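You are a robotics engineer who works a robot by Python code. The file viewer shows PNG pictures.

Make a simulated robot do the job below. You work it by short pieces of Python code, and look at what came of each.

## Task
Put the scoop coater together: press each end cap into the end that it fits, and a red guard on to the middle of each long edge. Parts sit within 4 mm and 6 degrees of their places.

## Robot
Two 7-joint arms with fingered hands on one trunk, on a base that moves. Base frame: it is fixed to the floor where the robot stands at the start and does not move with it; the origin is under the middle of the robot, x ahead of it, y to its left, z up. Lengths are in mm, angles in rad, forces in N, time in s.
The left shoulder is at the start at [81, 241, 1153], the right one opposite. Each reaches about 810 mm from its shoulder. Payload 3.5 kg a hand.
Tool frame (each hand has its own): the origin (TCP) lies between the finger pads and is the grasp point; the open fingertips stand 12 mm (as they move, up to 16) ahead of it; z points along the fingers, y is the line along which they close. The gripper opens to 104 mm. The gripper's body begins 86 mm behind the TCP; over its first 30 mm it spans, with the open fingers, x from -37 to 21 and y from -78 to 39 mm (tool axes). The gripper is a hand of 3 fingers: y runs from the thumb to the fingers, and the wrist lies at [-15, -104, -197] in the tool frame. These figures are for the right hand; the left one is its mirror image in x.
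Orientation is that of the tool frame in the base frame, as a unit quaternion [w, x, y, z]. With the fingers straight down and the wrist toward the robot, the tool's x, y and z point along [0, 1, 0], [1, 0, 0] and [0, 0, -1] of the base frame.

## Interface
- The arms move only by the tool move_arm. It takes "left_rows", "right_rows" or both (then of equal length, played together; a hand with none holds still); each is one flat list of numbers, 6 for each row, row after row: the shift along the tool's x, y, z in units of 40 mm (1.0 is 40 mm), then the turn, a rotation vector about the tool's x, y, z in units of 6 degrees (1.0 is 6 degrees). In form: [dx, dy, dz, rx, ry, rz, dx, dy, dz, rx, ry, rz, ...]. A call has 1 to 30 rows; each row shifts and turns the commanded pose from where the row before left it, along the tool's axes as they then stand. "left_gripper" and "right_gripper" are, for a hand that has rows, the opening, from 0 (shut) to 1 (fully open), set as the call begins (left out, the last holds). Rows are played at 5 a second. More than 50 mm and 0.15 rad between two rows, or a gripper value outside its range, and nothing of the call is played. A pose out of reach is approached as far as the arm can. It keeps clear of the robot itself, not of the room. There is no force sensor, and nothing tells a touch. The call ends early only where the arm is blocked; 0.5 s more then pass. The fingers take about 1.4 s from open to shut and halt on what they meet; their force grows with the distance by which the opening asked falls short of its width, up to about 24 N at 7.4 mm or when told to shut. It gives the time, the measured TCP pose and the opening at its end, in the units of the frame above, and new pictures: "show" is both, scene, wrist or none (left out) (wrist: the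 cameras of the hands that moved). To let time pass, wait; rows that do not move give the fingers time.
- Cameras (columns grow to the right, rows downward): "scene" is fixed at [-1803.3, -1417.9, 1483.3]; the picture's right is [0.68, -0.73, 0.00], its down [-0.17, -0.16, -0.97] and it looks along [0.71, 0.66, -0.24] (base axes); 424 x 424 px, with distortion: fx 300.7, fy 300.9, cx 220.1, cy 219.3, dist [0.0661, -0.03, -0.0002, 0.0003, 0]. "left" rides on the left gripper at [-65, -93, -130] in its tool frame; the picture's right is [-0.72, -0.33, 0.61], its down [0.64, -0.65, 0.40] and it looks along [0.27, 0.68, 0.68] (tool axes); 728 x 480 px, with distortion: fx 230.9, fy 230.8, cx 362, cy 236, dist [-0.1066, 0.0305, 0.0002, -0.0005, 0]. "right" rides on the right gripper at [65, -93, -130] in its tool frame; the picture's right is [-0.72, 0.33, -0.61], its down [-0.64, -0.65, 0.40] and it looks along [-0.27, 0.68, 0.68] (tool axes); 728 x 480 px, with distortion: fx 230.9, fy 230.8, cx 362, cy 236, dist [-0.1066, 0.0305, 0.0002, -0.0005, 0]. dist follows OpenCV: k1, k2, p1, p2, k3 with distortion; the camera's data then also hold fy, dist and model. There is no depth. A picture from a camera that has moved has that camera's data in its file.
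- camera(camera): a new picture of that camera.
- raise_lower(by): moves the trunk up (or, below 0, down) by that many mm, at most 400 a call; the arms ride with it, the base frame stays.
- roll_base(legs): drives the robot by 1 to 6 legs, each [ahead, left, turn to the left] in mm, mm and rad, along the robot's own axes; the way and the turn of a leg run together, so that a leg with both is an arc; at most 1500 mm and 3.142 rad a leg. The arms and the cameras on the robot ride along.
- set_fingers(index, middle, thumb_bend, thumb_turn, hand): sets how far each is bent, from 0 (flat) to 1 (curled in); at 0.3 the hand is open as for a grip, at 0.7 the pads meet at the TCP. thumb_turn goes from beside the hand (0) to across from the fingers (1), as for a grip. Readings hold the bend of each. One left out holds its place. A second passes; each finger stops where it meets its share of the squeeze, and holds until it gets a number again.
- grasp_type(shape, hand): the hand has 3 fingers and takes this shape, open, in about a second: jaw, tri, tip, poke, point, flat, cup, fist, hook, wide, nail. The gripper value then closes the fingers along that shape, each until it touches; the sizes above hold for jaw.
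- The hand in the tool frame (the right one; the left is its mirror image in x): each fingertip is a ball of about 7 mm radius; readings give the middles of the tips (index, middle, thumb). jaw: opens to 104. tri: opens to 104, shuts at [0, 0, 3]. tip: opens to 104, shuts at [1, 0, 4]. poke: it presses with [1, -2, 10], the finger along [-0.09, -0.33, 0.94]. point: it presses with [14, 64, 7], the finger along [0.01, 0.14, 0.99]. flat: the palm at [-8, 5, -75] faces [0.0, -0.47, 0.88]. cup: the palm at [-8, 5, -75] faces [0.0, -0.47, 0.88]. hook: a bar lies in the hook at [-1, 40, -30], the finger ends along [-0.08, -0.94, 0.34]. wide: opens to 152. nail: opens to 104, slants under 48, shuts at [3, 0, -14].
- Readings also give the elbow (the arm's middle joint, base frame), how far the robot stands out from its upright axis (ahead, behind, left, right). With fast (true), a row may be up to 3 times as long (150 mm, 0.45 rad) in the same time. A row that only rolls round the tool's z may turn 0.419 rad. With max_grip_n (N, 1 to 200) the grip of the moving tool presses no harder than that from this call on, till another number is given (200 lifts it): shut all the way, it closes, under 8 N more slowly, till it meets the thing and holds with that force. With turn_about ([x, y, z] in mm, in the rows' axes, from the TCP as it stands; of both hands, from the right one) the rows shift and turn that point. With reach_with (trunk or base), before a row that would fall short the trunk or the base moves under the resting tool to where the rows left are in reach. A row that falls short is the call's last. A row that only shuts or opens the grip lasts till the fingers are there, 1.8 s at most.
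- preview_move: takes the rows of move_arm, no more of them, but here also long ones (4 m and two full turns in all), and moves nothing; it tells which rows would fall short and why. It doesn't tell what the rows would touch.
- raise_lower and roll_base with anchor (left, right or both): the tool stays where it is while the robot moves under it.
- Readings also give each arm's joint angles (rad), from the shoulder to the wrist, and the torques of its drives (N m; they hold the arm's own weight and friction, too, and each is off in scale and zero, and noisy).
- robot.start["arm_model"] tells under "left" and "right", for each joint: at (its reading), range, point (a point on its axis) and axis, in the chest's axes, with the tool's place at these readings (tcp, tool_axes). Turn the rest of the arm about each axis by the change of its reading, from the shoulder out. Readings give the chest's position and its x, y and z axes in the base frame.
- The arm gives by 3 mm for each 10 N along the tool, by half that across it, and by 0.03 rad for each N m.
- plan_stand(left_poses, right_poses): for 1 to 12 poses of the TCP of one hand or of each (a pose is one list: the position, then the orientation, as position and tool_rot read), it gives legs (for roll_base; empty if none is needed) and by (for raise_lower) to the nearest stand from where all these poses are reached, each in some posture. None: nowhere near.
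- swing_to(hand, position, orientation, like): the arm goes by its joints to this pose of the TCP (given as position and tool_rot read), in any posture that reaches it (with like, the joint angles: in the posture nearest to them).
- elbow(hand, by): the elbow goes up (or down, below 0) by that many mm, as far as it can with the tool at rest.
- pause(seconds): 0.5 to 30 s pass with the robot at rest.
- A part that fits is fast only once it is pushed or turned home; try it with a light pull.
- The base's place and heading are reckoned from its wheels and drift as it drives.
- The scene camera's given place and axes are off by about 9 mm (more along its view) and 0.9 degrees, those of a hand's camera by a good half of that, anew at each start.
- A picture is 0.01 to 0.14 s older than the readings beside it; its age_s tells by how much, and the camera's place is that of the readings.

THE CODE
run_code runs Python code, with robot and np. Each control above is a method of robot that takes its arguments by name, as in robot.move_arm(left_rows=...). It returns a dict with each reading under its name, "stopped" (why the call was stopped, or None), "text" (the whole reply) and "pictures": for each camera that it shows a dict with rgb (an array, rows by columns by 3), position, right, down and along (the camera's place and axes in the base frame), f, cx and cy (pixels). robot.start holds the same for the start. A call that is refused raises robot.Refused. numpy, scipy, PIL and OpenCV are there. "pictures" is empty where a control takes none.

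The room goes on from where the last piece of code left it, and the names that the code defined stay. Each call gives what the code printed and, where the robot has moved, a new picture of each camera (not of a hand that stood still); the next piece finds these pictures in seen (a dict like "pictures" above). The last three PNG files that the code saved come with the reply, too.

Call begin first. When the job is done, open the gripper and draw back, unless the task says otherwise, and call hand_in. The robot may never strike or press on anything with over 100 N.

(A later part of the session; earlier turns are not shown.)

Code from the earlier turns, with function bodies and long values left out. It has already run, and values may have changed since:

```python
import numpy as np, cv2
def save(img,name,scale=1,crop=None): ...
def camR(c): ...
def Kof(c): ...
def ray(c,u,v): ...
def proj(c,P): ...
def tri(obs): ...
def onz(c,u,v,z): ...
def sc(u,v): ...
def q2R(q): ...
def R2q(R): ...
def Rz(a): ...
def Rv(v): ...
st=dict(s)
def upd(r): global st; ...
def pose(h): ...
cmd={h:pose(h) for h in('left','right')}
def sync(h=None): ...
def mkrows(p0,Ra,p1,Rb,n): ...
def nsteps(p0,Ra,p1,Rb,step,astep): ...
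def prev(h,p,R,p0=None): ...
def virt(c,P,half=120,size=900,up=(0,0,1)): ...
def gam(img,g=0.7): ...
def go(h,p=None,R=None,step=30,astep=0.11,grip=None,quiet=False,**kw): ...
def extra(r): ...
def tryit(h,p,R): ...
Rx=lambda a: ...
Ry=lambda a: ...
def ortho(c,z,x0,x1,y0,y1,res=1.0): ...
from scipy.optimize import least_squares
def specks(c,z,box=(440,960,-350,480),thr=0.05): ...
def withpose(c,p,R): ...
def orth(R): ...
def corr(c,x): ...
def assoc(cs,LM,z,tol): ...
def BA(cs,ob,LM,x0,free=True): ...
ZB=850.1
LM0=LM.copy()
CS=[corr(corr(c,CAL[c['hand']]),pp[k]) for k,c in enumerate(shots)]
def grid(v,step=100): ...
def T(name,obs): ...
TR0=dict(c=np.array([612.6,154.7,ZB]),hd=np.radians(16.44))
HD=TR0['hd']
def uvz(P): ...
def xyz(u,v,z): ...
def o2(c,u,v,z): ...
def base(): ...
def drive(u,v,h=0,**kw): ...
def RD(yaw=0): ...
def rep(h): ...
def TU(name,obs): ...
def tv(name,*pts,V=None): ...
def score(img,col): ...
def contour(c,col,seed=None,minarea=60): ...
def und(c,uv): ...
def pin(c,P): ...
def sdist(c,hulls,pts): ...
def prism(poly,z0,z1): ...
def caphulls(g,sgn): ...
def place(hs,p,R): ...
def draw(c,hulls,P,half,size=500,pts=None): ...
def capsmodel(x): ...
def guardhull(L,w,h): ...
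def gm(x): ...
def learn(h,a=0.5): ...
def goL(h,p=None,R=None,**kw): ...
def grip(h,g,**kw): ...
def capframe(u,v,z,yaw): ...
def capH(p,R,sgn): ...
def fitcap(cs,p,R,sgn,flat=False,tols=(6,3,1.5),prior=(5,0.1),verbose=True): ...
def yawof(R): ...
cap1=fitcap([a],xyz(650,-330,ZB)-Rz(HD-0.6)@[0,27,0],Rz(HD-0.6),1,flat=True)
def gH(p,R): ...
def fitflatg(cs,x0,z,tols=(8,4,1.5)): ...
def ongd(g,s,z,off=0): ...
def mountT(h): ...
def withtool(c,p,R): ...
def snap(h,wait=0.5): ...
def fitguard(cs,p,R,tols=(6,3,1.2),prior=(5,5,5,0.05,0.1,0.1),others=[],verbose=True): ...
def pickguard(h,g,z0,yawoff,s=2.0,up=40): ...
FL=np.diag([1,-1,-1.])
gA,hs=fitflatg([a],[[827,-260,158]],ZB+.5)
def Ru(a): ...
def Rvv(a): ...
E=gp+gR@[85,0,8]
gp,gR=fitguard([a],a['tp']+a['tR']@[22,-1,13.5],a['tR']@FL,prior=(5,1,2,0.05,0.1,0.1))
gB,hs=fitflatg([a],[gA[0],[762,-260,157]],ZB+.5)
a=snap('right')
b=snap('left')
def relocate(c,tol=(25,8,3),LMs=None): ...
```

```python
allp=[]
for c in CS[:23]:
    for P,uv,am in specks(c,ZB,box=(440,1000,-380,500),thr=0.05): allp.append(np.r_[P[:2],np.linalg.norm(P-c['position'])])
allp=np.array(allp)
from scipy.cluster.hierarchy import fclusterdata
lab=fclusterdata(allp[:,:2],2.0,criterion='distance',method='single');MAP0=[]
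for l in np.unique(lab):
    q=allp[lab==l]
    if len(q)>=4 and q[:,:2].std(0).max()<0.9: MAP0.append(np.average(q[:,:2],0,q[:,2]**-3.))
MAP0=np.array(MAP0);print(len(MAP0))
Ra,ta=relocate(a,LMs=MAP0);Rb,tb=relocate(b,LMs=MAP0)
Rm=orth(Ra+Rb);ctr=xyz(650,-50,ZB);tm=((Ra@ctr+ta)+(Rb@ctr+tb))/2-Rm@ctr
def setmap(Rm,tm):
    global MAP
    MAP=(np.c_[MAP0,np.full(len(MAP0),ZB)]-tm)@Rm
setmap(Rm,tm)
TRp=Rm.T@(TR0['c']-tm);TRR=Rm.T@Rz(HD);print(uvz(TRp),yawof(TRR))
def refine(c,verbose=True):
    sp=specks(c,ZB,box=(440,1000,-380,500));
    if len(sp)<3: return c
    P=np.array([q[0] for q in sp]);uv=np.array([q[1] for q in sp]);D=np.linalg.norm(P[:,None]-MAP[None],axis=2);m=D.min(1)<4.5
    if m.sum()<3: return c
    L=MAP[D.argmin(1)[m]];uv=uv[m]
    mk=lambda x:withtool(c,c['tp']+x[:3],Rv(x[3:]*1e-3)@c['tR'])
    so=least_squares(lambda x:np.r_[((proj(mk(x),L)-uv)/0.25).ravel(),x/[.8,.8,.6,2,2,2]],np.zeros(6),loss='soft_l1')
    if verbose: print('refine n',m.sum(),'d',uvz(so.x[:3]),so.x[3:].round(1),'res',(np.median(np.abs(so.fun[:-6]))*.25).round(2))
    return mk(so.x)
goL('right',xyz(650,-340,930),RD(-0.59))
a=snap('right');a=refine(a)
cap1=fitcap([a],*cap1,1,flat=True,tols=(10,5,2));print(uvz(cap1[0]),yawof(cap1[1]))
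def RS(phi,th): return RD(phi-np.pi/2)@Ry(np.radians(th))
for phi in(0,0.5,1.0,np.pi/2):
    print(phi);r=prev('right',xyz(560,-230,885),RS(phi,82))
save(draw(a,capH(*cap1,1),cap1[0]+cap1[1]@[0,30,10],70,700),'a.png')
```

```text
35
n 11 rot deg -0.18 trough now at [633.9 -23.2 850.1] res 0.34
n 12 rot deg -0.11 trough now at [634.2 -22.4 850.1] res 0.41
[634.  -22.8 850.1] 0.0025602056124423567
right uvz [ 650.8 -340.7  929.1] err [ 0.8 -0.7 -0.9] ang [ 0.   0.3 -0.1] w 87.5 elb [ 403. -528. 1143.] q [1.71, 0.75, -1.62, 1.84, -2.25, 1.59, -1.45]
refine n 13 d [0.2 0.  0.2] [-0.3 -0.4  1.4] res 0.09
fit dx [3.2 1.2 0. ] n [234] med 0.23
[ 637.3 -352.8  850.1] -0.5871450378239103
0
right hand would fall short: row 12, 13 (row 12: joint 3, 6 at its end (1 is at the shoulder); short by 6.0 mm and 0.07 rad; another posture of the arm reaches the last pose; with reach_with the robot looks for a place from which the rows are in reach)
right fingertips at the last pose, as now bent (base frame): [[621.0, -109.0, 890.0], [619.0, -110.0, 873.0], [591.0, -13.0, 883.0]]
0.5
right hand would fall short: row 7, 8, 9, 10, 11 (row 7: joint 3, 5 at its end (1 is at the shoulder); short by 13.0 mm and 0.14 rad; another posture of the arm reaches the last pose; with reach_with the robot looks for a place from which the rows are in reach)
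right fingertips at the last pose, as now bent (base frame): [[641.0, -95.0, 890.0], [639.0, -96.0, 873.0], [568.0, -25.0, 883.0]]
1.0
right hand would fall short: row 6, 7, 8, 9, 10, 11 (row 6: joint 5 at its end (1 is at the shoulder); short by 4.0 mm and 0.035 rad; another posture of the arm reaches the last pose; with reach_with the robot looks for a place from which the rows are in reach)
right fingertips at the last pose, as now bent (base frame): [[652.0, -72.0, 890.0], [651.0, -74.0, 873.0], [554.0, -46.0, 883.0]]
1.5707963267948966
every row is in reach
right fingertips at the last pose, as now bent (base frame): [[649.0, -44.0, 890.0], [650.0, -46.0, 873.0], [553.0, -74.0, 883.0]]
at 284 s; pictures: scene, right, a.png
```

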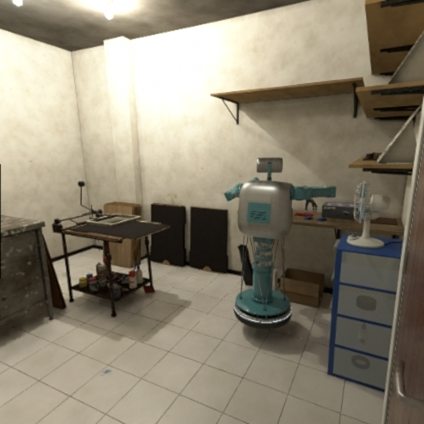

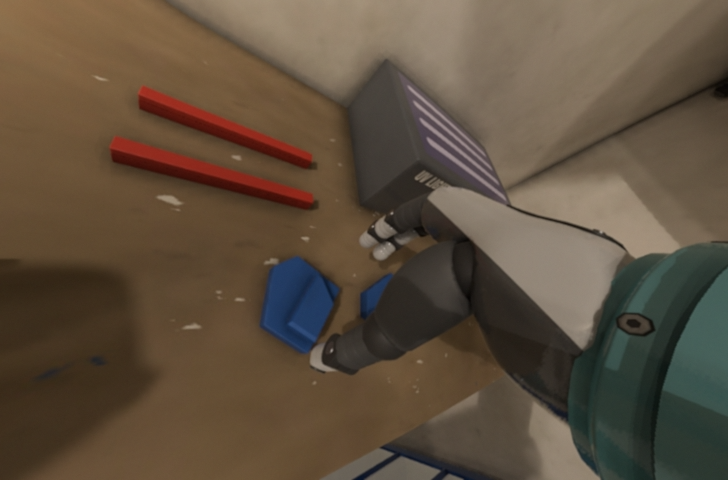

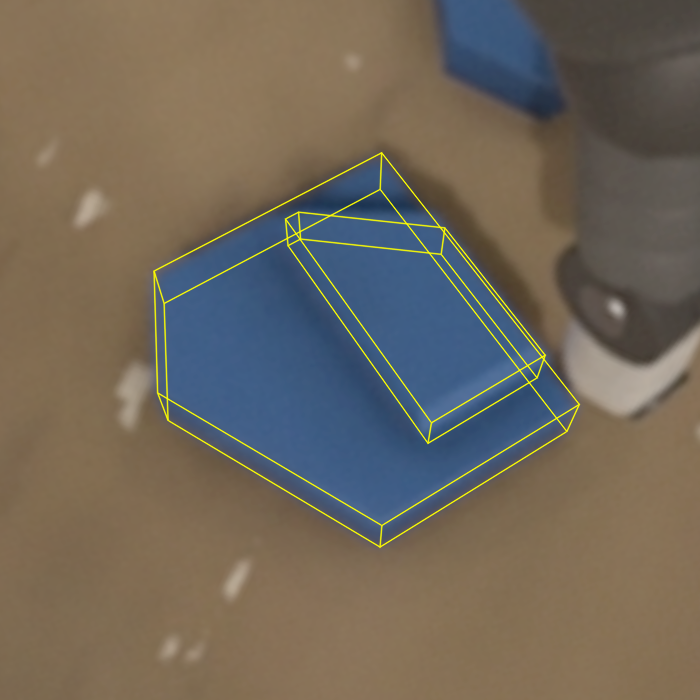

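```python
TILT=7
def pickflat(h,cap,sgn):
    p,R=cap;G=p+R@[0,31,0];Rp=RD(yawof(R))@Ry(np.radians(-TILT))
    goL(h,G+[0,0,45],Rp,grip=0.8,step=15)
    c=refine(snap(h));off=c['tp']-cmd[h][0]
    p,R=fitcap([c],p,R,sgn,flat=True);G=p+R@[0,31,0];Rp=RD(yawof(R))@Ry(np.radians(-TILT))
    goL(h,G+[0,0,22],Rp,step=8)
    for z in(15,12.3): go(h,G+[0,0,z],step=4);print(st[h+'_joint torques'])
    grip(h,0.0,max_grip_n=16);upd(robot.pause(seconds=1.5));print(st[h+'_grip_width'])
    go(h,G+[0,0,14],step=1);upd(robot.pause(seconds=1));go(h,G+[0,0,20],step=2)
    c=snap(h);print(st[h+'_grip_width'],st[h+'_fingertips'])
    if st[h+'_grip_width']>60: goL(h,G+[0,0,80],step=12)
    c=snap(h)
    pp_,RR=fitcap([c],p+[0,0,80-12.3],R,sgn,prior=(1.5,0.04))
    inh=(c['tR'].T@(pp_-c['tp']),c['tR'].T@RR);print('in hand',inh[0],inh[1].round(3).tolist())
    save(draw(c,capH(pp_,RR,sgn),c['tp'],70,700),'a.png')
    return inh
inh=pickflat('right',cap1,1)
```

```text
right uvz [ 654.4 -328.   894.7] err [-0.1 -1.1 -0.4] ang [ 0.1  0.  -0.2] w 82.2 elb [ 426. -492. 1135.] q [1.67, 0.62, -1.68, 1.72, -2.27, 1.63, -1.46]
refine n 10 d [-0.2  0.7 -0.3] [ 0.9  0.  -1.1] res 0.09
fit dx [ 0.  -0.2 -0.4] n [203] med 0.42
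right uvz [ 656.1 -327.8  872.3] err [ 1.6 -0.6  0.2] ang [0.2 0.1 0. ] w 82.2 elb [ 423. -496. 1123.] q [1.64, 0.61, -1.7, 1.7, -2.31, 1.6, -1.44]
right uvz [ 654.3 -327.5  865.9] err [-0.2 -0.3  0.8] ang [ 0. -0.  0.] w 82.2 elb [ 424. -492. 1118.] q [1.62, 0.61, -1.7, 1.69, -2.32, 1.59, -1.44]
[13.18, -0.01, 4.9, -0.15, -0.57, 0.14, 0.01]
right uvz [ 654.2 -326.7  862.6] err [-0.3  0.4  0.2] ang [0.  0.  0.1] w 82.2 elb [ 424. -492. 1116.] q [1.62, 0.61, -1.7, 1.69, -2.33, 1.58, -1.43]
[13.34, 0.87, 5.06, -0.19, -0.52, 0.12, -0.08]
right grip 64.9 [[5.9, 38.7, 4.0], [-11.8, 40.6, 4.1], [0.1, -39.8, 2.7]] []
64.9
right uvz [ 653.9 -326.1  865. ] err [-0.5  1.   0.9] ang [ 0. -0.  0.] w 64.9 elb [ 424. -492. 1116.] q [1.62, 0.61, -1.7, 1.69, -2.32, 1.59, -1.43]
right uvz [ 653.2 -326.3  869.6] err [-1.3  0.9 -0.5] ang [ 0. -0.  0.] w 64.9 elb [ 426. -496. 1118.] q [1.63, 0.61, -1.7, 1.7, -2.31, 1.6, -1.44]
64.9 [[5.9, 38.7, 4.0], [-11.2, 39.3, 3.8], [-1.3, -39.5, 2.6]]
right uvz [ 655.6 -326.   931.2] err [1.1 1.2 1.1] ang [ 0. -0.  0.] w 64.5 elb [ 421. -496. 1150.] q [1.73, 0.63, -1.64, 1.74, -2.22, 1.68, -1.5]
fit dx [-1.7  1.   1.8 -2.   6.8 -3.4] n [160] med 0.19
in hand [-29.9  -3.7  12.9] [[-0.029, 0.996, -0.08], [0.998, 0.034, 0.058], [0.06, -0.079, -0.995]]
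at 295 s; pictures: scene, right, a.png
```

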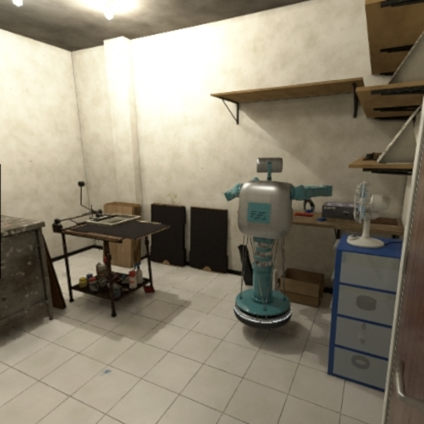

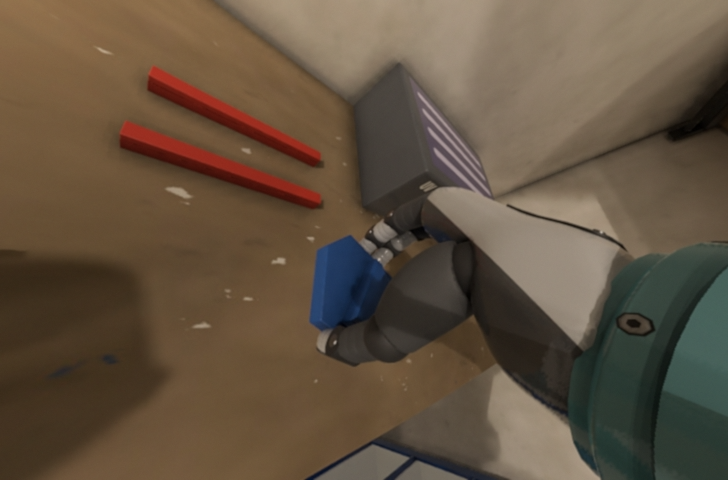

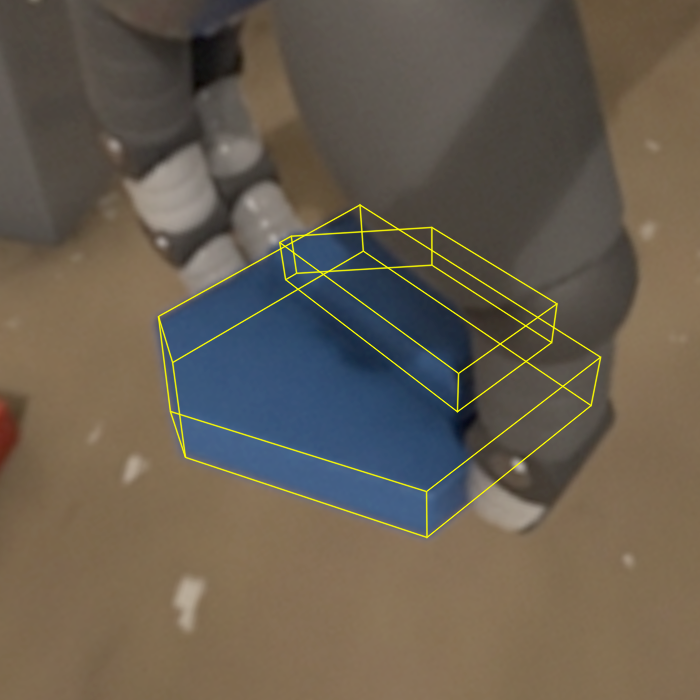

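```python
goL('right',xyz(580,-230,960),RD(0)@Ry(np.radians(10)),step=20,astep=0.08)
prev('right',xyz(565,-220,930),RS(np.pi/2,83))
goL('right',xyz(570,-225,950),RS(np.pi/2,45),step=20,astep=0.08)
goL('right',xyz(565,-220,930),RS(np.pi/2,83),step=20,astep=0.08)
goL('left',xyz(630,-60,970),RD(-0.9))
a=snap('right');b=refine(snap('left'));print(st['right_grip_width'])
INH0=(np.array([-31,0,12.])@Ry(np.radians(-TILT)),Ry(np.radians(-TILT)).T@np.array([[0,1,0],[1,0,0],[0,0,-1.]]))
pp_,RR=fitcap([a,b],a['tp']+a['tR']@INH0[0],a['tR']@INH0[1],1,prior=(3,0.06))
print(uvz(pp_),(Rz(-HD)@RR).round(3).tolist())
save(np.hstack([draw(c,capH(pp_,RR,1),a['tp'],70,700) for c in(a,b)]),'a.png')
```

```text
right uvz [ 579.1 -230.2  959.8] err [-0.9 -0.2 -0.2] ang [-0.2  0.  -0.2] w 64.4 elb [ 388. -546. 1146.] q [1.7, 0.82, -1.53, 2.18, -2.21, 1.33, -1.65]
every row is in reach
right fingertips at the last pose, as now bent (base frame): [[640.0, -36.0, 935.0], [640.0, -38.0, 918.0], [564.0, -60.0, 929.0]]
right uvz [ 570.  -225.   948.8] err [ 0.  -0.  -1.2] ang [ 0.1  0.1 -0. ] w 64.4 elb [ 307. -607. 1102.] q [1.38, 1.13, -1.43, 2.2, -2.27, 0.61, -1.54]
right uvz [ 565.3 -219.6  927.9] err [ 0.3  0.4 -2.1] ang [-0.1 -0.3 -0.1] w 64.4 elb [ 272. -602. 1034.] q [0.88, 1.1, -1.28, 1.95, -2.34, -0.22, -1.42]
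left uvz [629.5 -60.3 969.3] err [-0.5 -0.3 -0.7] ang [ 0.  -0.2  0.2] w 30.9 elb [ 431.  245. 1059.] q [1.35, 0.44, -0.98, 1.7, 1.13, -1.36, 0.16]
refine n 9 d [ 0.3 -0.6 -0.1] [ 1.8  1.2 -1. ] res 0.05
64.1
fit dx [-0.7 -1.7 -0.3 -0.2 -1.  -0.2] n [41, 254] med 0.14
[ 563.9 -208.7  897.3] [[1.0, -0.014, -0.002], [-0.002, 0.006, -1.0], [0.014, 1.0, 0.006]]
at 305 s; pictures: scene, right, left, a.png
```

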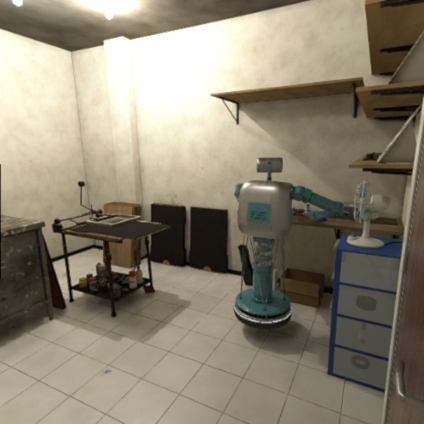

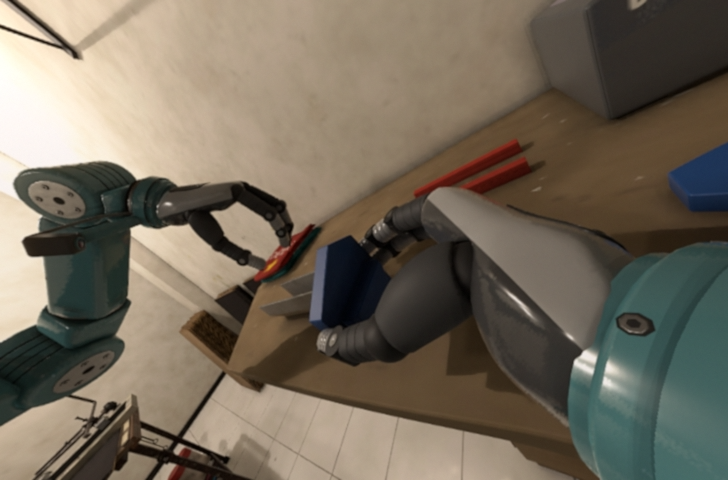

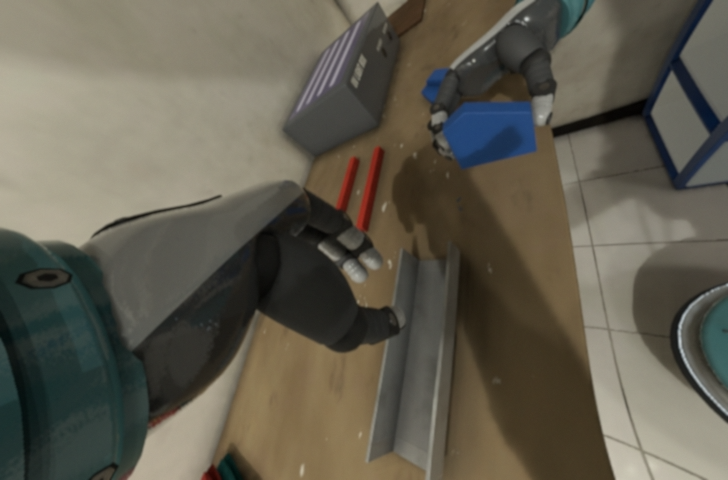

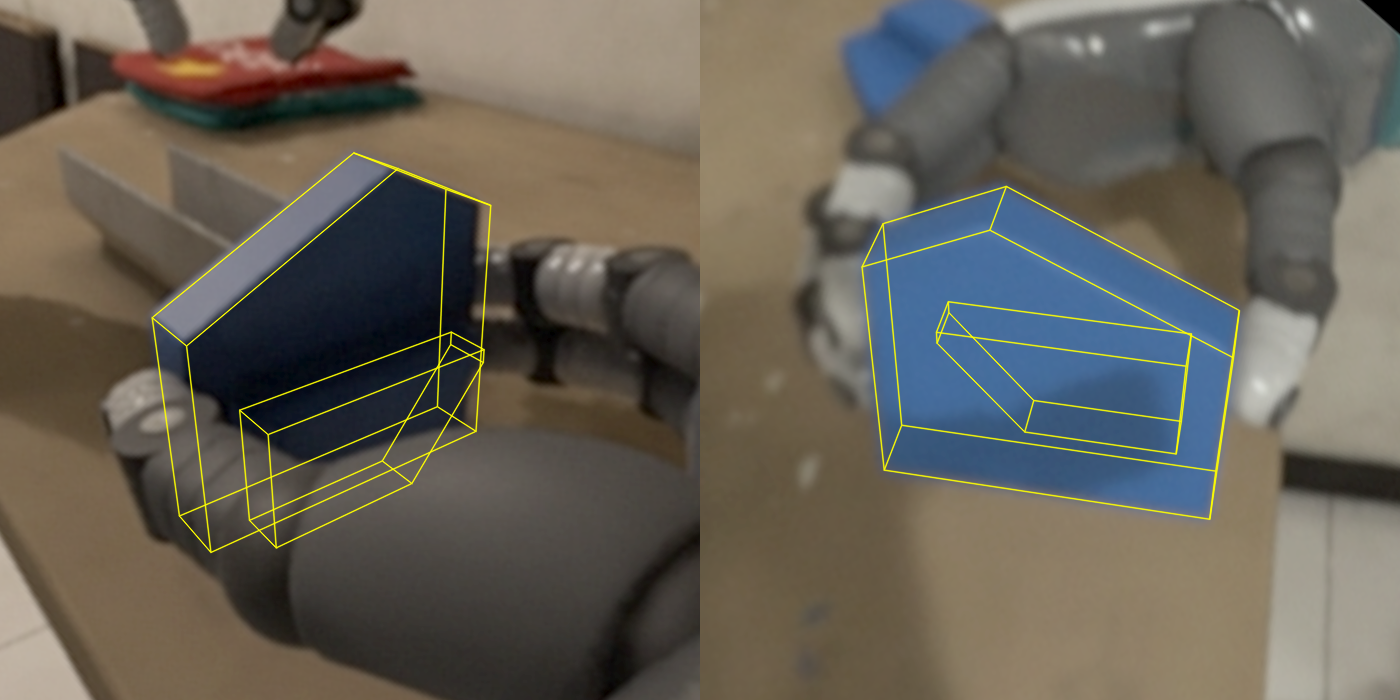

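```python
dz=pp_[2]-ZB;z0=a['tp'][2];print(dz,z0)
P=xyz(565,-220,0)
for z in(20,6,2,0,-1):
    go('right',P+[0,0,z0-dz+z],step=6 if z>5 else 2);print(st['right_joint torques'])
b=refine(snap('left'))
q=fitcap([b],pp_-[0,0,dz],RR,1,prior=(2,0.03));print(uvz(q[0]))
grip('right',0.72,max_grip_n=200);grip('right',0.88)
b2=refine(snap('left'));a=snap('right')
def RUP(psi): # cap upright, plug pointing to room direction psi
    Pd=np.array([np.cos(psi),np.sin(psi),0]);U=np.array([0,0,1.]);return Rz(HD)@np.array([np.cross(U,Pd),U,Pd]).T
cap1=fitcap([a,b2],np.r_[q[0][:2],ZB],RUP(-np.pi/2),1,flat=True);print(uvz(cap1[0]),yawof(cap1[1]))
save(np.hstack([draw(c,capH(*cap1,1),a['tp'],70,700) for c in(a,b2)]),'a.png')
```

```text
47.20287528392066 928.6344489429789
right uvz [ 564.6 -220.3  901. ] err [-0.4 -0.3 -0.4] ang [ 0.1 -0.2  0.1] w 64.1 elb [ 274. -595. 1024.] q [0.84, 1.06, -1.29, 1.87, -2.4, -0.28, -1.41]
[8.11, 4.73, 4.98, 2.57, 0.11, -0.96, -0.13]
right uvz [ 564.1 -220.7  886.7] err [-0.9 -0.7 -0.7] ang [-0.1 -0.2 -0. ] w 64.1 elb [ 278. -590. 1017.] q [0.82, 1.04, -1.31, 1.83, -2.42, -0.31, -1.41]
[8.08, 4.76, 4.77, 2.67, 0.12, -0.95, -0.14]
right uvz [ 564.7 -219.9  884.2] err [-0.3  0.1  0.8] ang [ 0.1 -0.2  0.1] w 64.1 elb [ 276. -587. 1017.] q [0.82, 1.03, -1.31, 1.82, -2.42, -0.32, -1.41]
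[8.2, 4.78, 4.51, 2.41, 0.03, -1.01, -0.13]
right uvz [ 565.1 -219.9  882.5] err [0.1 0.1 1.1] ang [ 0.1 -0.2  0.1] w 64.1 elb [ 278. -587. 1015.] q [0.82, 1.03, -1.31, 1.81, -2.42, -0.32, -1.41]
[8.17, 4.68, 4.54, 2.55, 0.07, -0.95, -0.08]
right uvz [ 564.7 -220.2  881.4] err [-0.3 -0.2  1. ] ang [-0.1 -0.2 -0. ] w 64.3 elb [ 278. -587. 1015.] q [0.82, 1.03, -1.31, 1.81, -2.42, -0.32, -1.41]
[8.52, 5.7, 4.12, 2.84, 0.04, -0.72, -0.09]
refine n 10 d [ 0.5 -0.4 -0.2] [ 1.5  0.7 -1.7] res 0.07
fit dx [ 0.4 -0.  -1.  -0.3  1.2 -0.1] n [213] med 0.13
[ 564.  -208.8  849.1]
right grip 74.8 [[5.7, 43.9, 3.7], [-11.0, 44.1, 3.3], [0.2, -44.9, 3.1]] []
right grip 91.1 [[6.0, 52.8, 3.6], [-11.2, 53.3, 3.7], [0.5, -54.1, 3.0]] []
refine n 9 d [ 0.3 -0.5 -0.3] [ 1.7  0.5 -1.4] res 0.05
fit dx [-1.   1.4 -0.5] n [61, 212] med 0.35
[ 563.4 -207.1  850.1] -0.004988279299713572
at 312 s; pictures: scene, right, a.png
```

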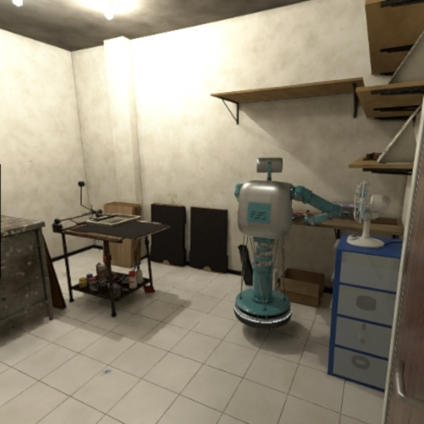

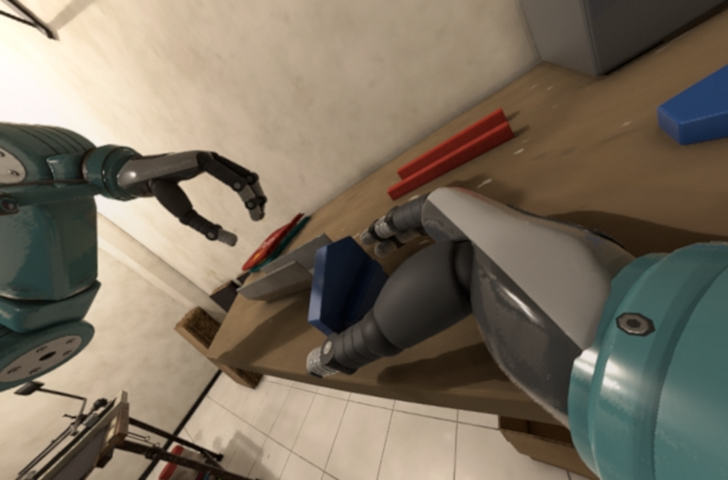

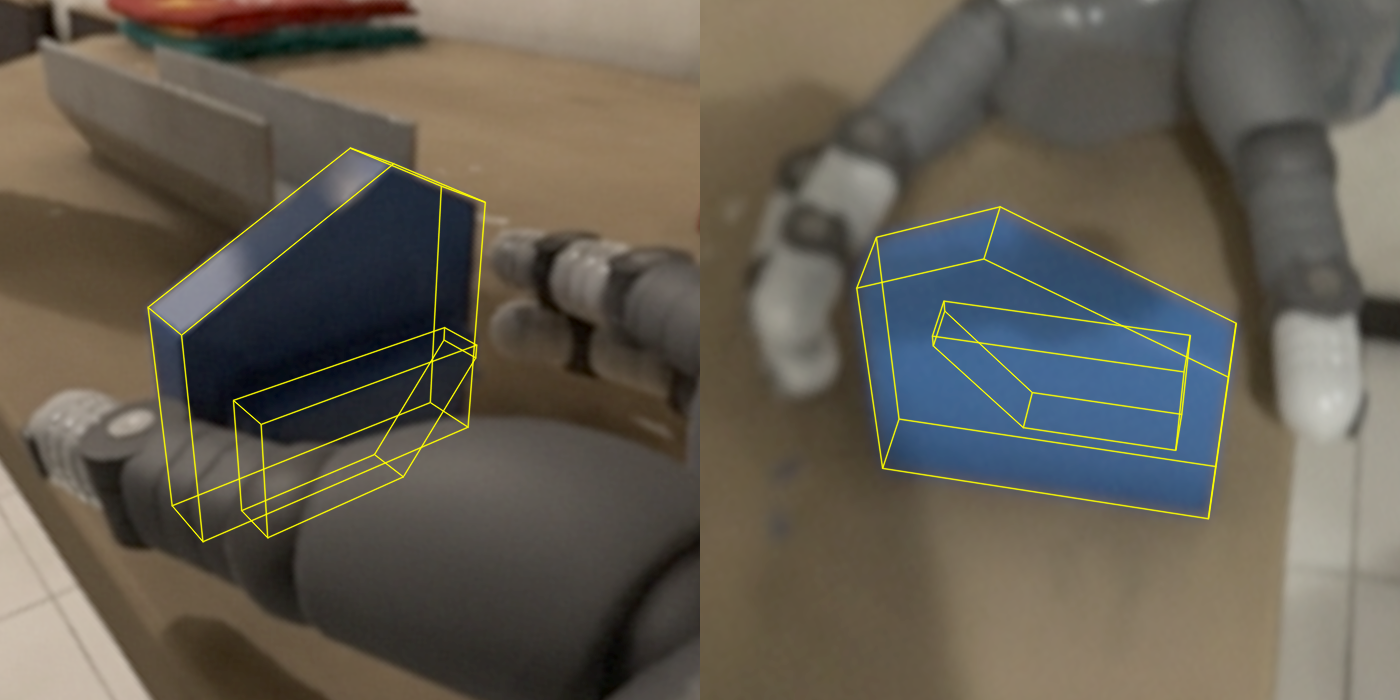

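```python
go('right',xyz(565,-265,890),step=8)
goL('right',xyz(565,-280,960),step=15)
v1=refine(snap('right'));vl=refine(snap('left'))
goL('left',xyz(640,130,1000),RD(0))
goL('right',xyz(600,-300,950),RS(np.pi/2,30),step=20,astep=0.09)
v2=refine(snap('right'))
goL('right',xyz(640,-290,950),RD(0),step=20,astep=0.09)
v3=refine(snap('right'))
C=cap1[0]+cap1[1]@[0,30,12]
save(np.vstack([np.hstack([gam(virt(c,C,50,700)['rgb'],0.55) for c in(v1,v2)]),np.hstack([gam(virt(c,C,50,700)['rgb'],0.55) for c in(v3,vl)])]),'a.png')
```

```text
right uvz [ 564.3 -266.6  890.7] err [-0.7 -1.6  0.7] ang [-0.  -0.2  0. ] w 92.2 elb [ 269. -606. 1045.] q [0.91, 1.14, -1.41, 1.78, -2.5, -0.44, -1.27]
right uvz [ 564.4 -279.   961.3] err [-0.6  1.   1.3] ang [-0.  -0.2  0. ] w 92.2 elb [ 252. -624. 1084.] q [1.06, 1.29, -1.43, 1.95, -2.55, -0.35, -1.1]
refine n 7 d [ 0.5  0.4 -0.7] [-0.9  0.9 -0.3] res 0.1
refine n 10 d [ 0.3 -0.6 -0. ] [ 2.1  1.2 -1.1] res 0.09
left uvz [641.1 130.7 999.8] err [ 1.1  0.7 -0.2] ang [-0.2  0.   0.1] w 30.9 elb [ 376.  339. 1076.] q [1.31, 0.81, -0.86, 1.94, 0.89, -1.63, 0.85]
right uvz [ 600.1 -300.7  949. ] err [ 0.1 -0.7 -1. ] ang [-0.2  0.1  0.2] w 92.2 elb [ 317. -595. 1225.] q [2.31, 1.05, -2.41, 2.09, -2.05, 0.44, -1.64]
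refine n 13 d [ 0.4  0.3 -0. ] [-1.7 -0.4  0.8] res 0.07
right uvz [ 639.4 -290.4  950.5] err [-0.6 -0.4  0.5] ang [ 0.2 -0.  -0. ] w 92.2 elb [ 390. -523. 1244.] q [2.16, 0.71, -2.16, 1.94, -2.06, 0.98, -1.71]
refine n 17 d [ 0.6  0.7 -0.3] [-0.7 -0.9 -0.5] res 0.08
at 324 s; pictures: scene, right, left, a.png
```

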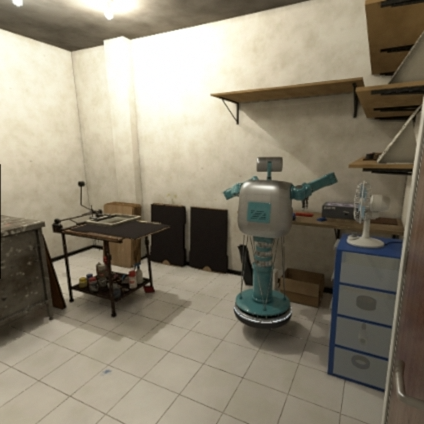

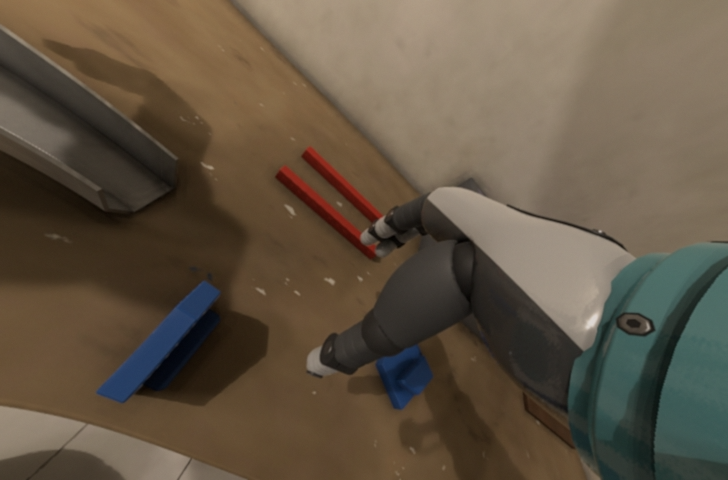

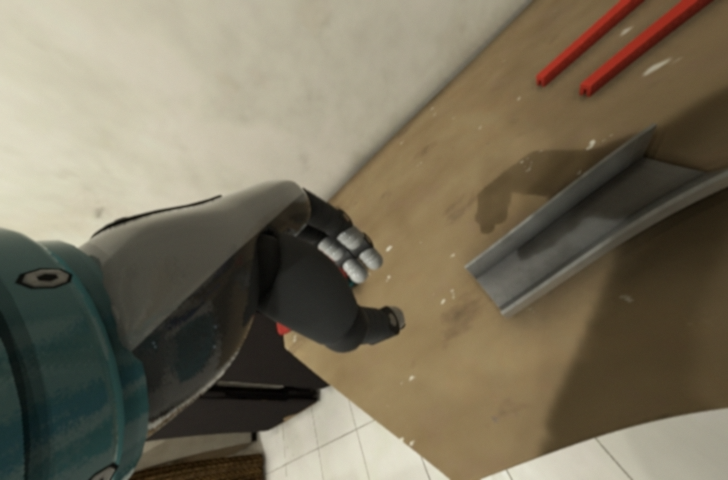

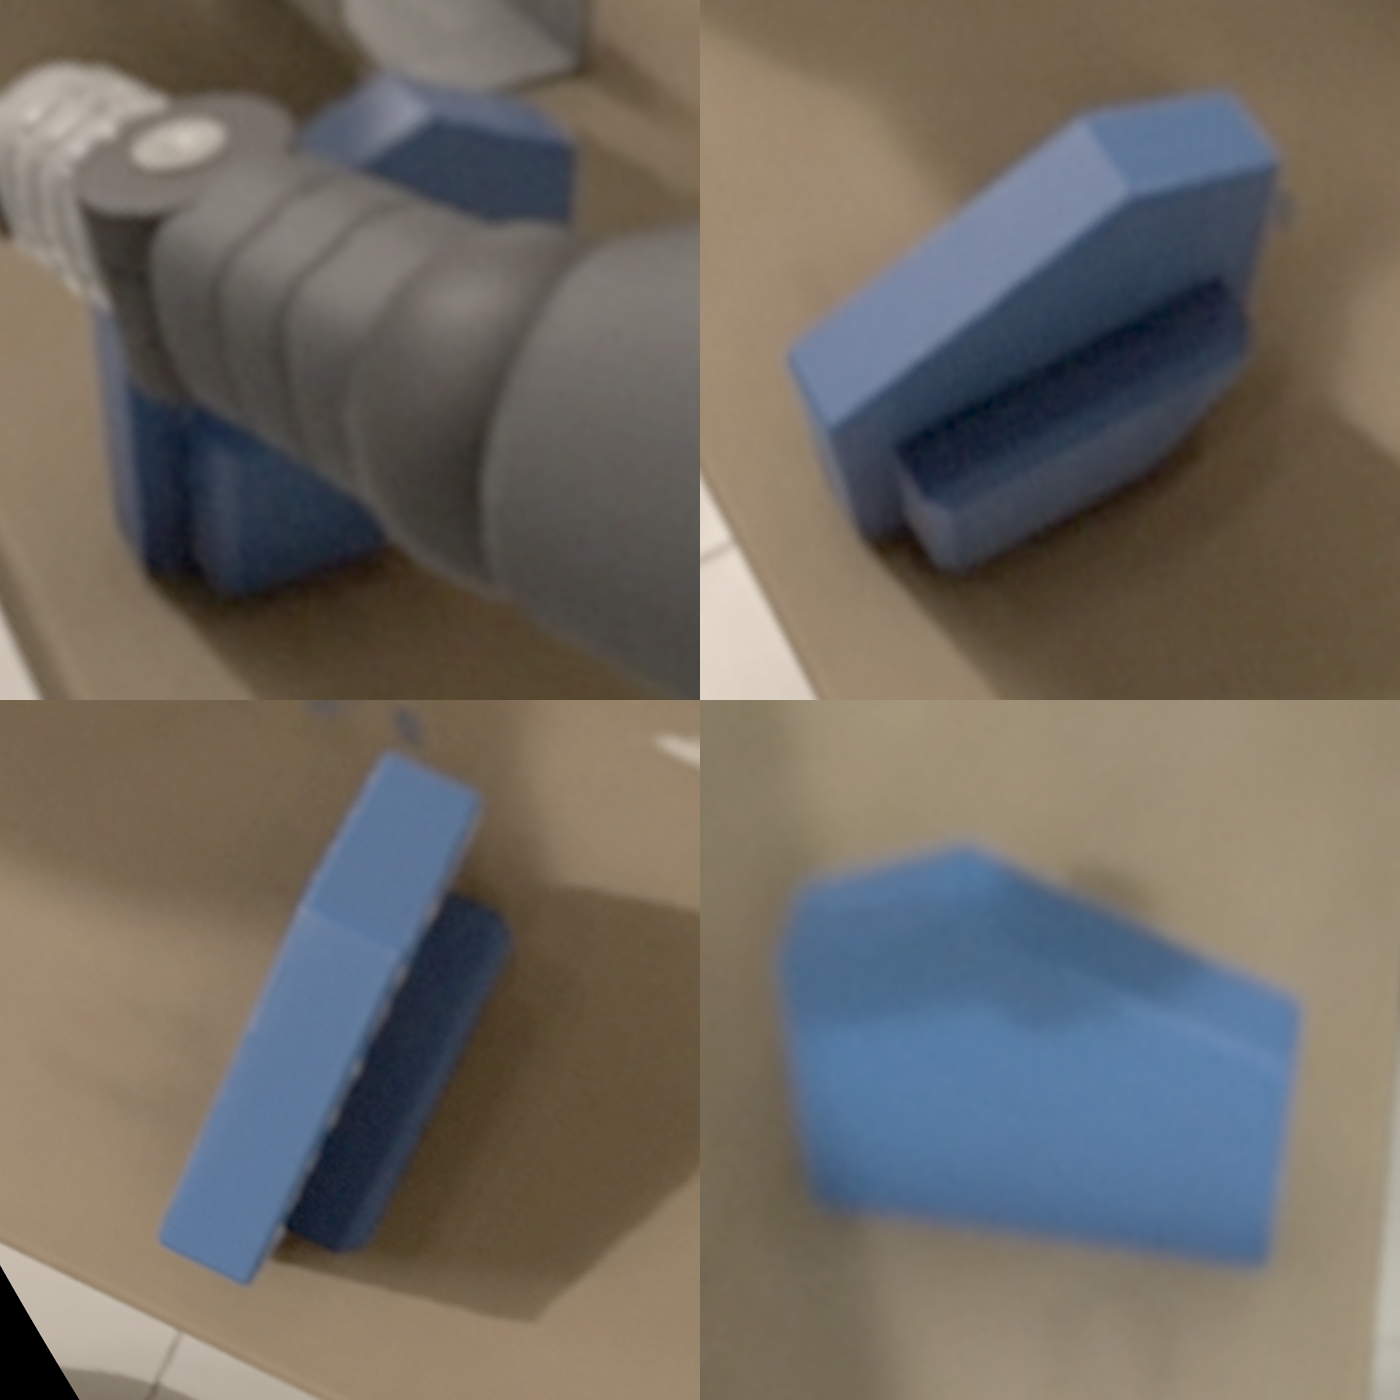

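```python
VV=[virt(c,C,50,700) for c in(v2,v3)]
def tc(name,*pts):
    P,e=tri([(VV[i],*p) for i,p in enumerate(pts)]);print(name,cap1[1].T@(P-cap1[0]),np.round(e,1))
tc('Do',(89,355),(160,540));tc('Di',(133,425),(250,585));tc('Co',(385,118),(305,205));tc('Ci',(428,195),(400,245));tc('Bo',(528,90),(390,50));tc('Bi',(580,162),(482,95))
tc('plugL',(228,497),(335,550));tc('plugR',(548,325),(497,215));tc('tipL',(250,512),(362,543));tc('tipR',(548,357),(512,240))
def caphulls(g,sgn):
    a,hAB,hDE,wc,hc,t,pd,pw,ph,ch=g
    plate=[(a,0),(a,hAB),(wc,hc),(-a,hDE),(-a,0)];plug=np.array([(-pw,3.3),(5.5,3.3),(pw,25),(pw,ph),(-pw,ph)])
    tip=np.array([(-pw+ch,3.3+ch),(4.5,3.3+ch),(pw-ch,25.5),(pw-ch,ph-ch),(-pw+ch,ph-ch)])
    hs=[prism(plate,0,t),prism(plug,t,t+pd-ch),np.vstack([np.c_[plug,np.full(5,t+pd-ch)],np.c_[tip,np.full(5,t+pd)]])]
    return [h*[sgn,1,1] for h in hs]
cs_=[v2,v3,vl];pts=[und(c,contour(c,'blue')) for c in cs_]
mk=lambda x:place(caphulls(x[3:],1),cap1[0]+[x[0],x[1],0],Rz(x[2]*.01)@cap1[1])
x=np.array([0,0,0,34,54,45,10,66,13,14,26.5,31,2.5]);xi=x.copy()
for tol in(4,2,1.2):
    hs=mk(x);use=[p[np.abs(sdist(c,hs,p))<tol] for c,p in zip(cs_,pts)]
    so=least_squares(lambda x:np.concatenate([sdist(c,mk(x),p) for c,p in zip(cs_,use)]+[(x-xi)*0.3]),x,loss='soft_l1',f_scale=0.3);x=so.x
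print(x.round(2).tolist(),np.median(np.abs(so.fun)))
save(np.hstack([draw(c,mk(x),C,50,700) for c in(v2,v3)]),'a.png');xcap=x
```

```text
Do [-34.2  44.1   1.4] [0.3 0.3]
Di [-33.9  47.   14.7] [0.3 0.3]
Co [11.  66.6  1. ] [0.4 0.4]
Ci [11.3 64.6 12.8] [0.4 0.4]
Bo [34.7 55.2  0.4] [0.1 0.1]
Bi [34.8 54.8 13.4] [0.1 0.1]
plugL [-26.   29.7  23. ] [0.5 0.5]
plugR [27.  29.4 22.4] [0. 0.]
tipL [-23.8  27.8  25.9] [0.1 0.1]
tipR [25.  27.3 26. ] [0. 0.]
[-0.01, -0.37, 0.87, 34.77, 54.94, 44.85, 11.28, 66.71, 13.16, 12.9, 26.87, 30.65, 2.9] 0.18814657525651057
at 324 s; pictures: a.png
```

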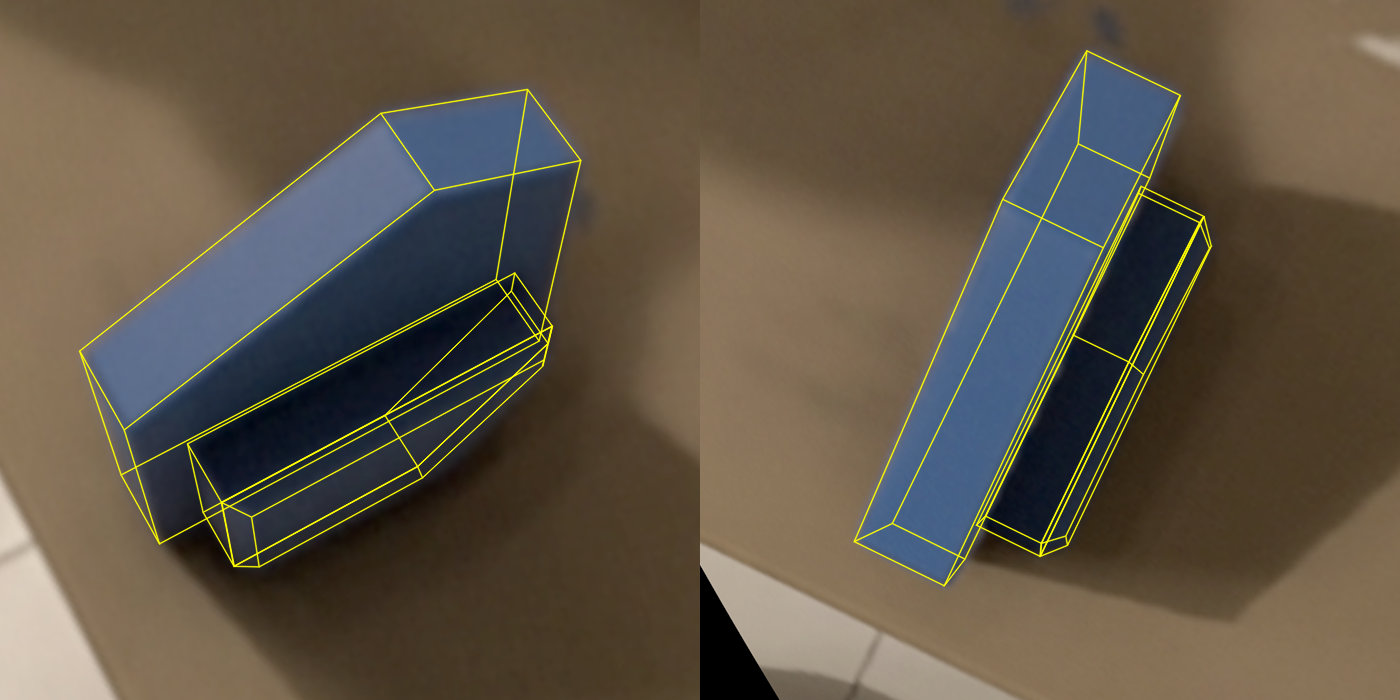

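```python
CG=xcap[3:].copy();cap1=(cap1[0]+[xcap[0],xcap[1],0],Rz(xcap[2]*.01)@cap1[1])
def prevpath(h,poses):
    p0,Ra=cmd[h];rows=[]
    for p,R in poses:
        p=np.array(p,float);n=nsteps(p0,Ra,p,R,80,.28);rows+=mkrows(p0,Ra,p,R,n);p0,Ra=p,R
    r=robot.preview_move(**{h+'_rows':rows});print(len(rows)//6,r['text']);return r
G=cap1[0]+cap1[1]@[6,48.5,6.6];yw=yawof(cap1[1])-np.pi/2
goL('right',G+[0,0,65],RD(yw),grip=0.36,astep=0.1)
a=refine(snap('right'))
cap1=fitcap([a],*cap1,1,flat=True)
prevpath('right',[(G,RD(yw)),(G+[0,0,60],RD(yw)),(xyz(600,-220,960),RD(-np.pi)),(xyz(634,-190,950),RD(-1.5*np.pi)),(xyz(634,-125,898),RD(-1.5*np.pi))])
print(st['right joints allow a turn about the tool\'s z of'])
save(draw(a,capH(*cap1,1),G,60,700),'a.png')
```

```text
right uvz [ 569.8 -214.3  962.9] err [ 0.5 -0.3 -0.7] ang [ 0.1 -0.2 -0.1] w 38.2 elb [ 451. -358. 1241.] q [2.05, 0.14, -1.97, 1.54, -1.41, 1.86, -0.29]
refine n 11 d [ 0.2 -0.7 -0.1] [ 0.7  0.6 -1.4] res 0.13
fit dx [-0.8 -0.3 -0.6] n [113] med 0.29
16 every row is in reach
right fingertips at the last pose, as now bent (base frame): [[630.0, 82.0, 893.0], [646.0, 88.0, 893.0], [650.0, 35.0, 894.0]]
[3.665, -2.443]
at 328 s; pictures: scene, right, a.png
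```

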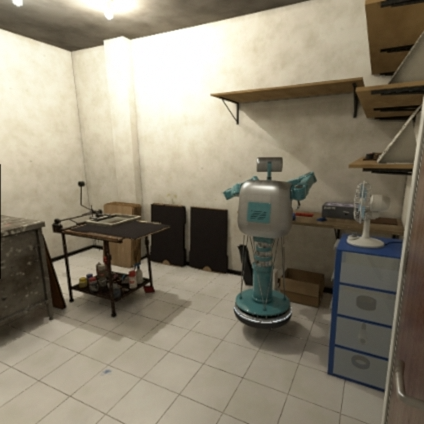

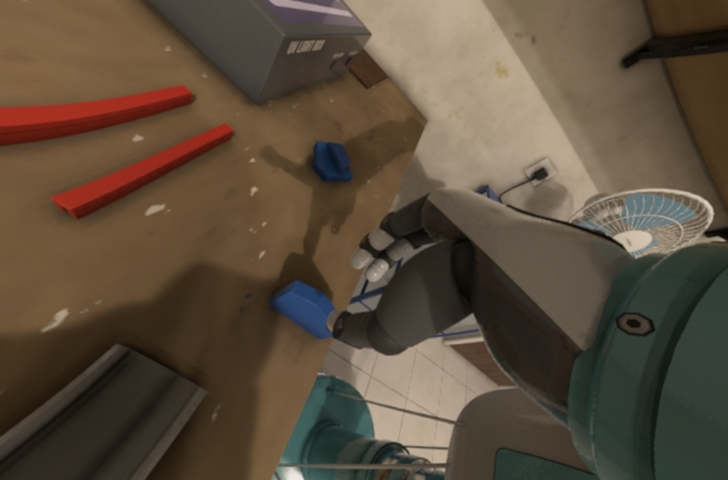

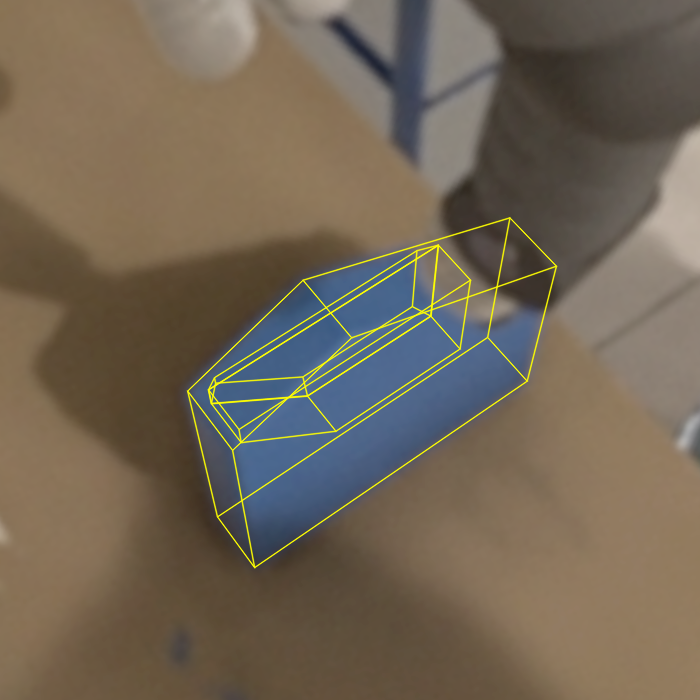

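```python
G=cap1[0]+cap1[1]@[6,48,6.6];yw=yawof(cap1[1])-np.pi/2
goL('right',G+[0,0,25],RD(yw),step=10)
goL('right',G,RD(yw),step=6)
a0=refine(snap('right'))
grip('right',0.2,max_grip_n=6);grip('right',0.0,max_grip_n=6);upd(robot.pause(seconds=1.0));grip('right',0.0,max_grip_n=20)
a=refine(snap('right',1.0))
q=fitcap([a],*cap1,1,prior=(1.5,0.04))
go('right',G+[0,0,10],step=3)
goL('right',G+[0,0,50],step=10)
b=snap('right');print(st['right_grip_width'],st['right_fingertips'])
inh=(a['tR'].T@(q[0]-a['tp']),a['tR'].T@q[1]);print(inh[0],inh[1].round(3).tolist())
save(np.hstack([draw(a0,capH(*cap1,1),G,60,500),draw(a,capH(*q,1),G,60,500),draw(b,capH(b['tp']+b['tR']@inh[0],b['tR']@inh[1],1),b['tp'],60,500)]),'a.png')
```

```text
right uvz [ 568.3 -214.1  923. ] err [-0.2  0.  -0.1] ang [ 0.1 -0.1  0. ] w 38.2 elb [ 458. -357. 1218.] q [1.98, 0.12, -2.01, 1.53, -1.46, 1.81, -0.25]
right uvz [ 569.2 -214.7  897.7] err [ 0.7 -0.5 -0.4] ang [ 0.1 -0.1  0. ] w 38.2 elb [ 459. -353. 1203.] q [1.93, 0.11, -2.03, 1.52, -1.49, 1.78, -0.24]
refine n 9 d [-0.5  0.1 -0. ] [ 1.4  2.1 -1.5] res 0.09
right grip 22.0 [[5.8, 17.6, 4.1], [-10.8, 17.0, 4.5], [0.4, -18.1, 3.6]] []
right grip 11.7 [[5.8, 11.7, 3.5], [-10.8, 11.6, 2.7], [-0.3, -13.3, 2.4]] []
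right grip 9.9 [[5.7, 10.2, 4.0], [-9.5, 10.8, 2.8], [-0.5, -12.5, 3.4]] []
refine n 10 d [-0.5  0.1  0. ] [ 1.6  2.2 -1.2] res 0.07
fit dx [-0.8  0.2 -0.9  4.3  0.9  3.2] n [147] med 0.1
right uvz [ 569.7 -214.7  909. ] err [ 1.2 -0.6  0.9] ang [ 0.1 -0.1  0.1] w 8.1 elb [ 462. -351. 1208.] q [1.95, 0.12, -2.02, 1.52, -1.48, 1.79, -0.24]
right uvz [ 568.3 -214.7  947.4] err [-0.3 -0.6 -0.7] ang [-0.1  0.4 -0.1] w 8.0 elb [ 454. -358. 1230.] q [2.02, 0.13, -1.98, 1.53, -1.43, 1.86, -0.27]
8.0 [[5.7, 10.2, 4.0], [-12.0, 11.2, 4.0], [0.5, -12.1, 3.1]]
[-6.8 -8.9 48.6] [[0.999, -0.002, 0.034], [-0.034, 0.041, 0.999], [-0.004, -0.999, 0.041]]
at 340 s; pictures: scene, right, a.png
```

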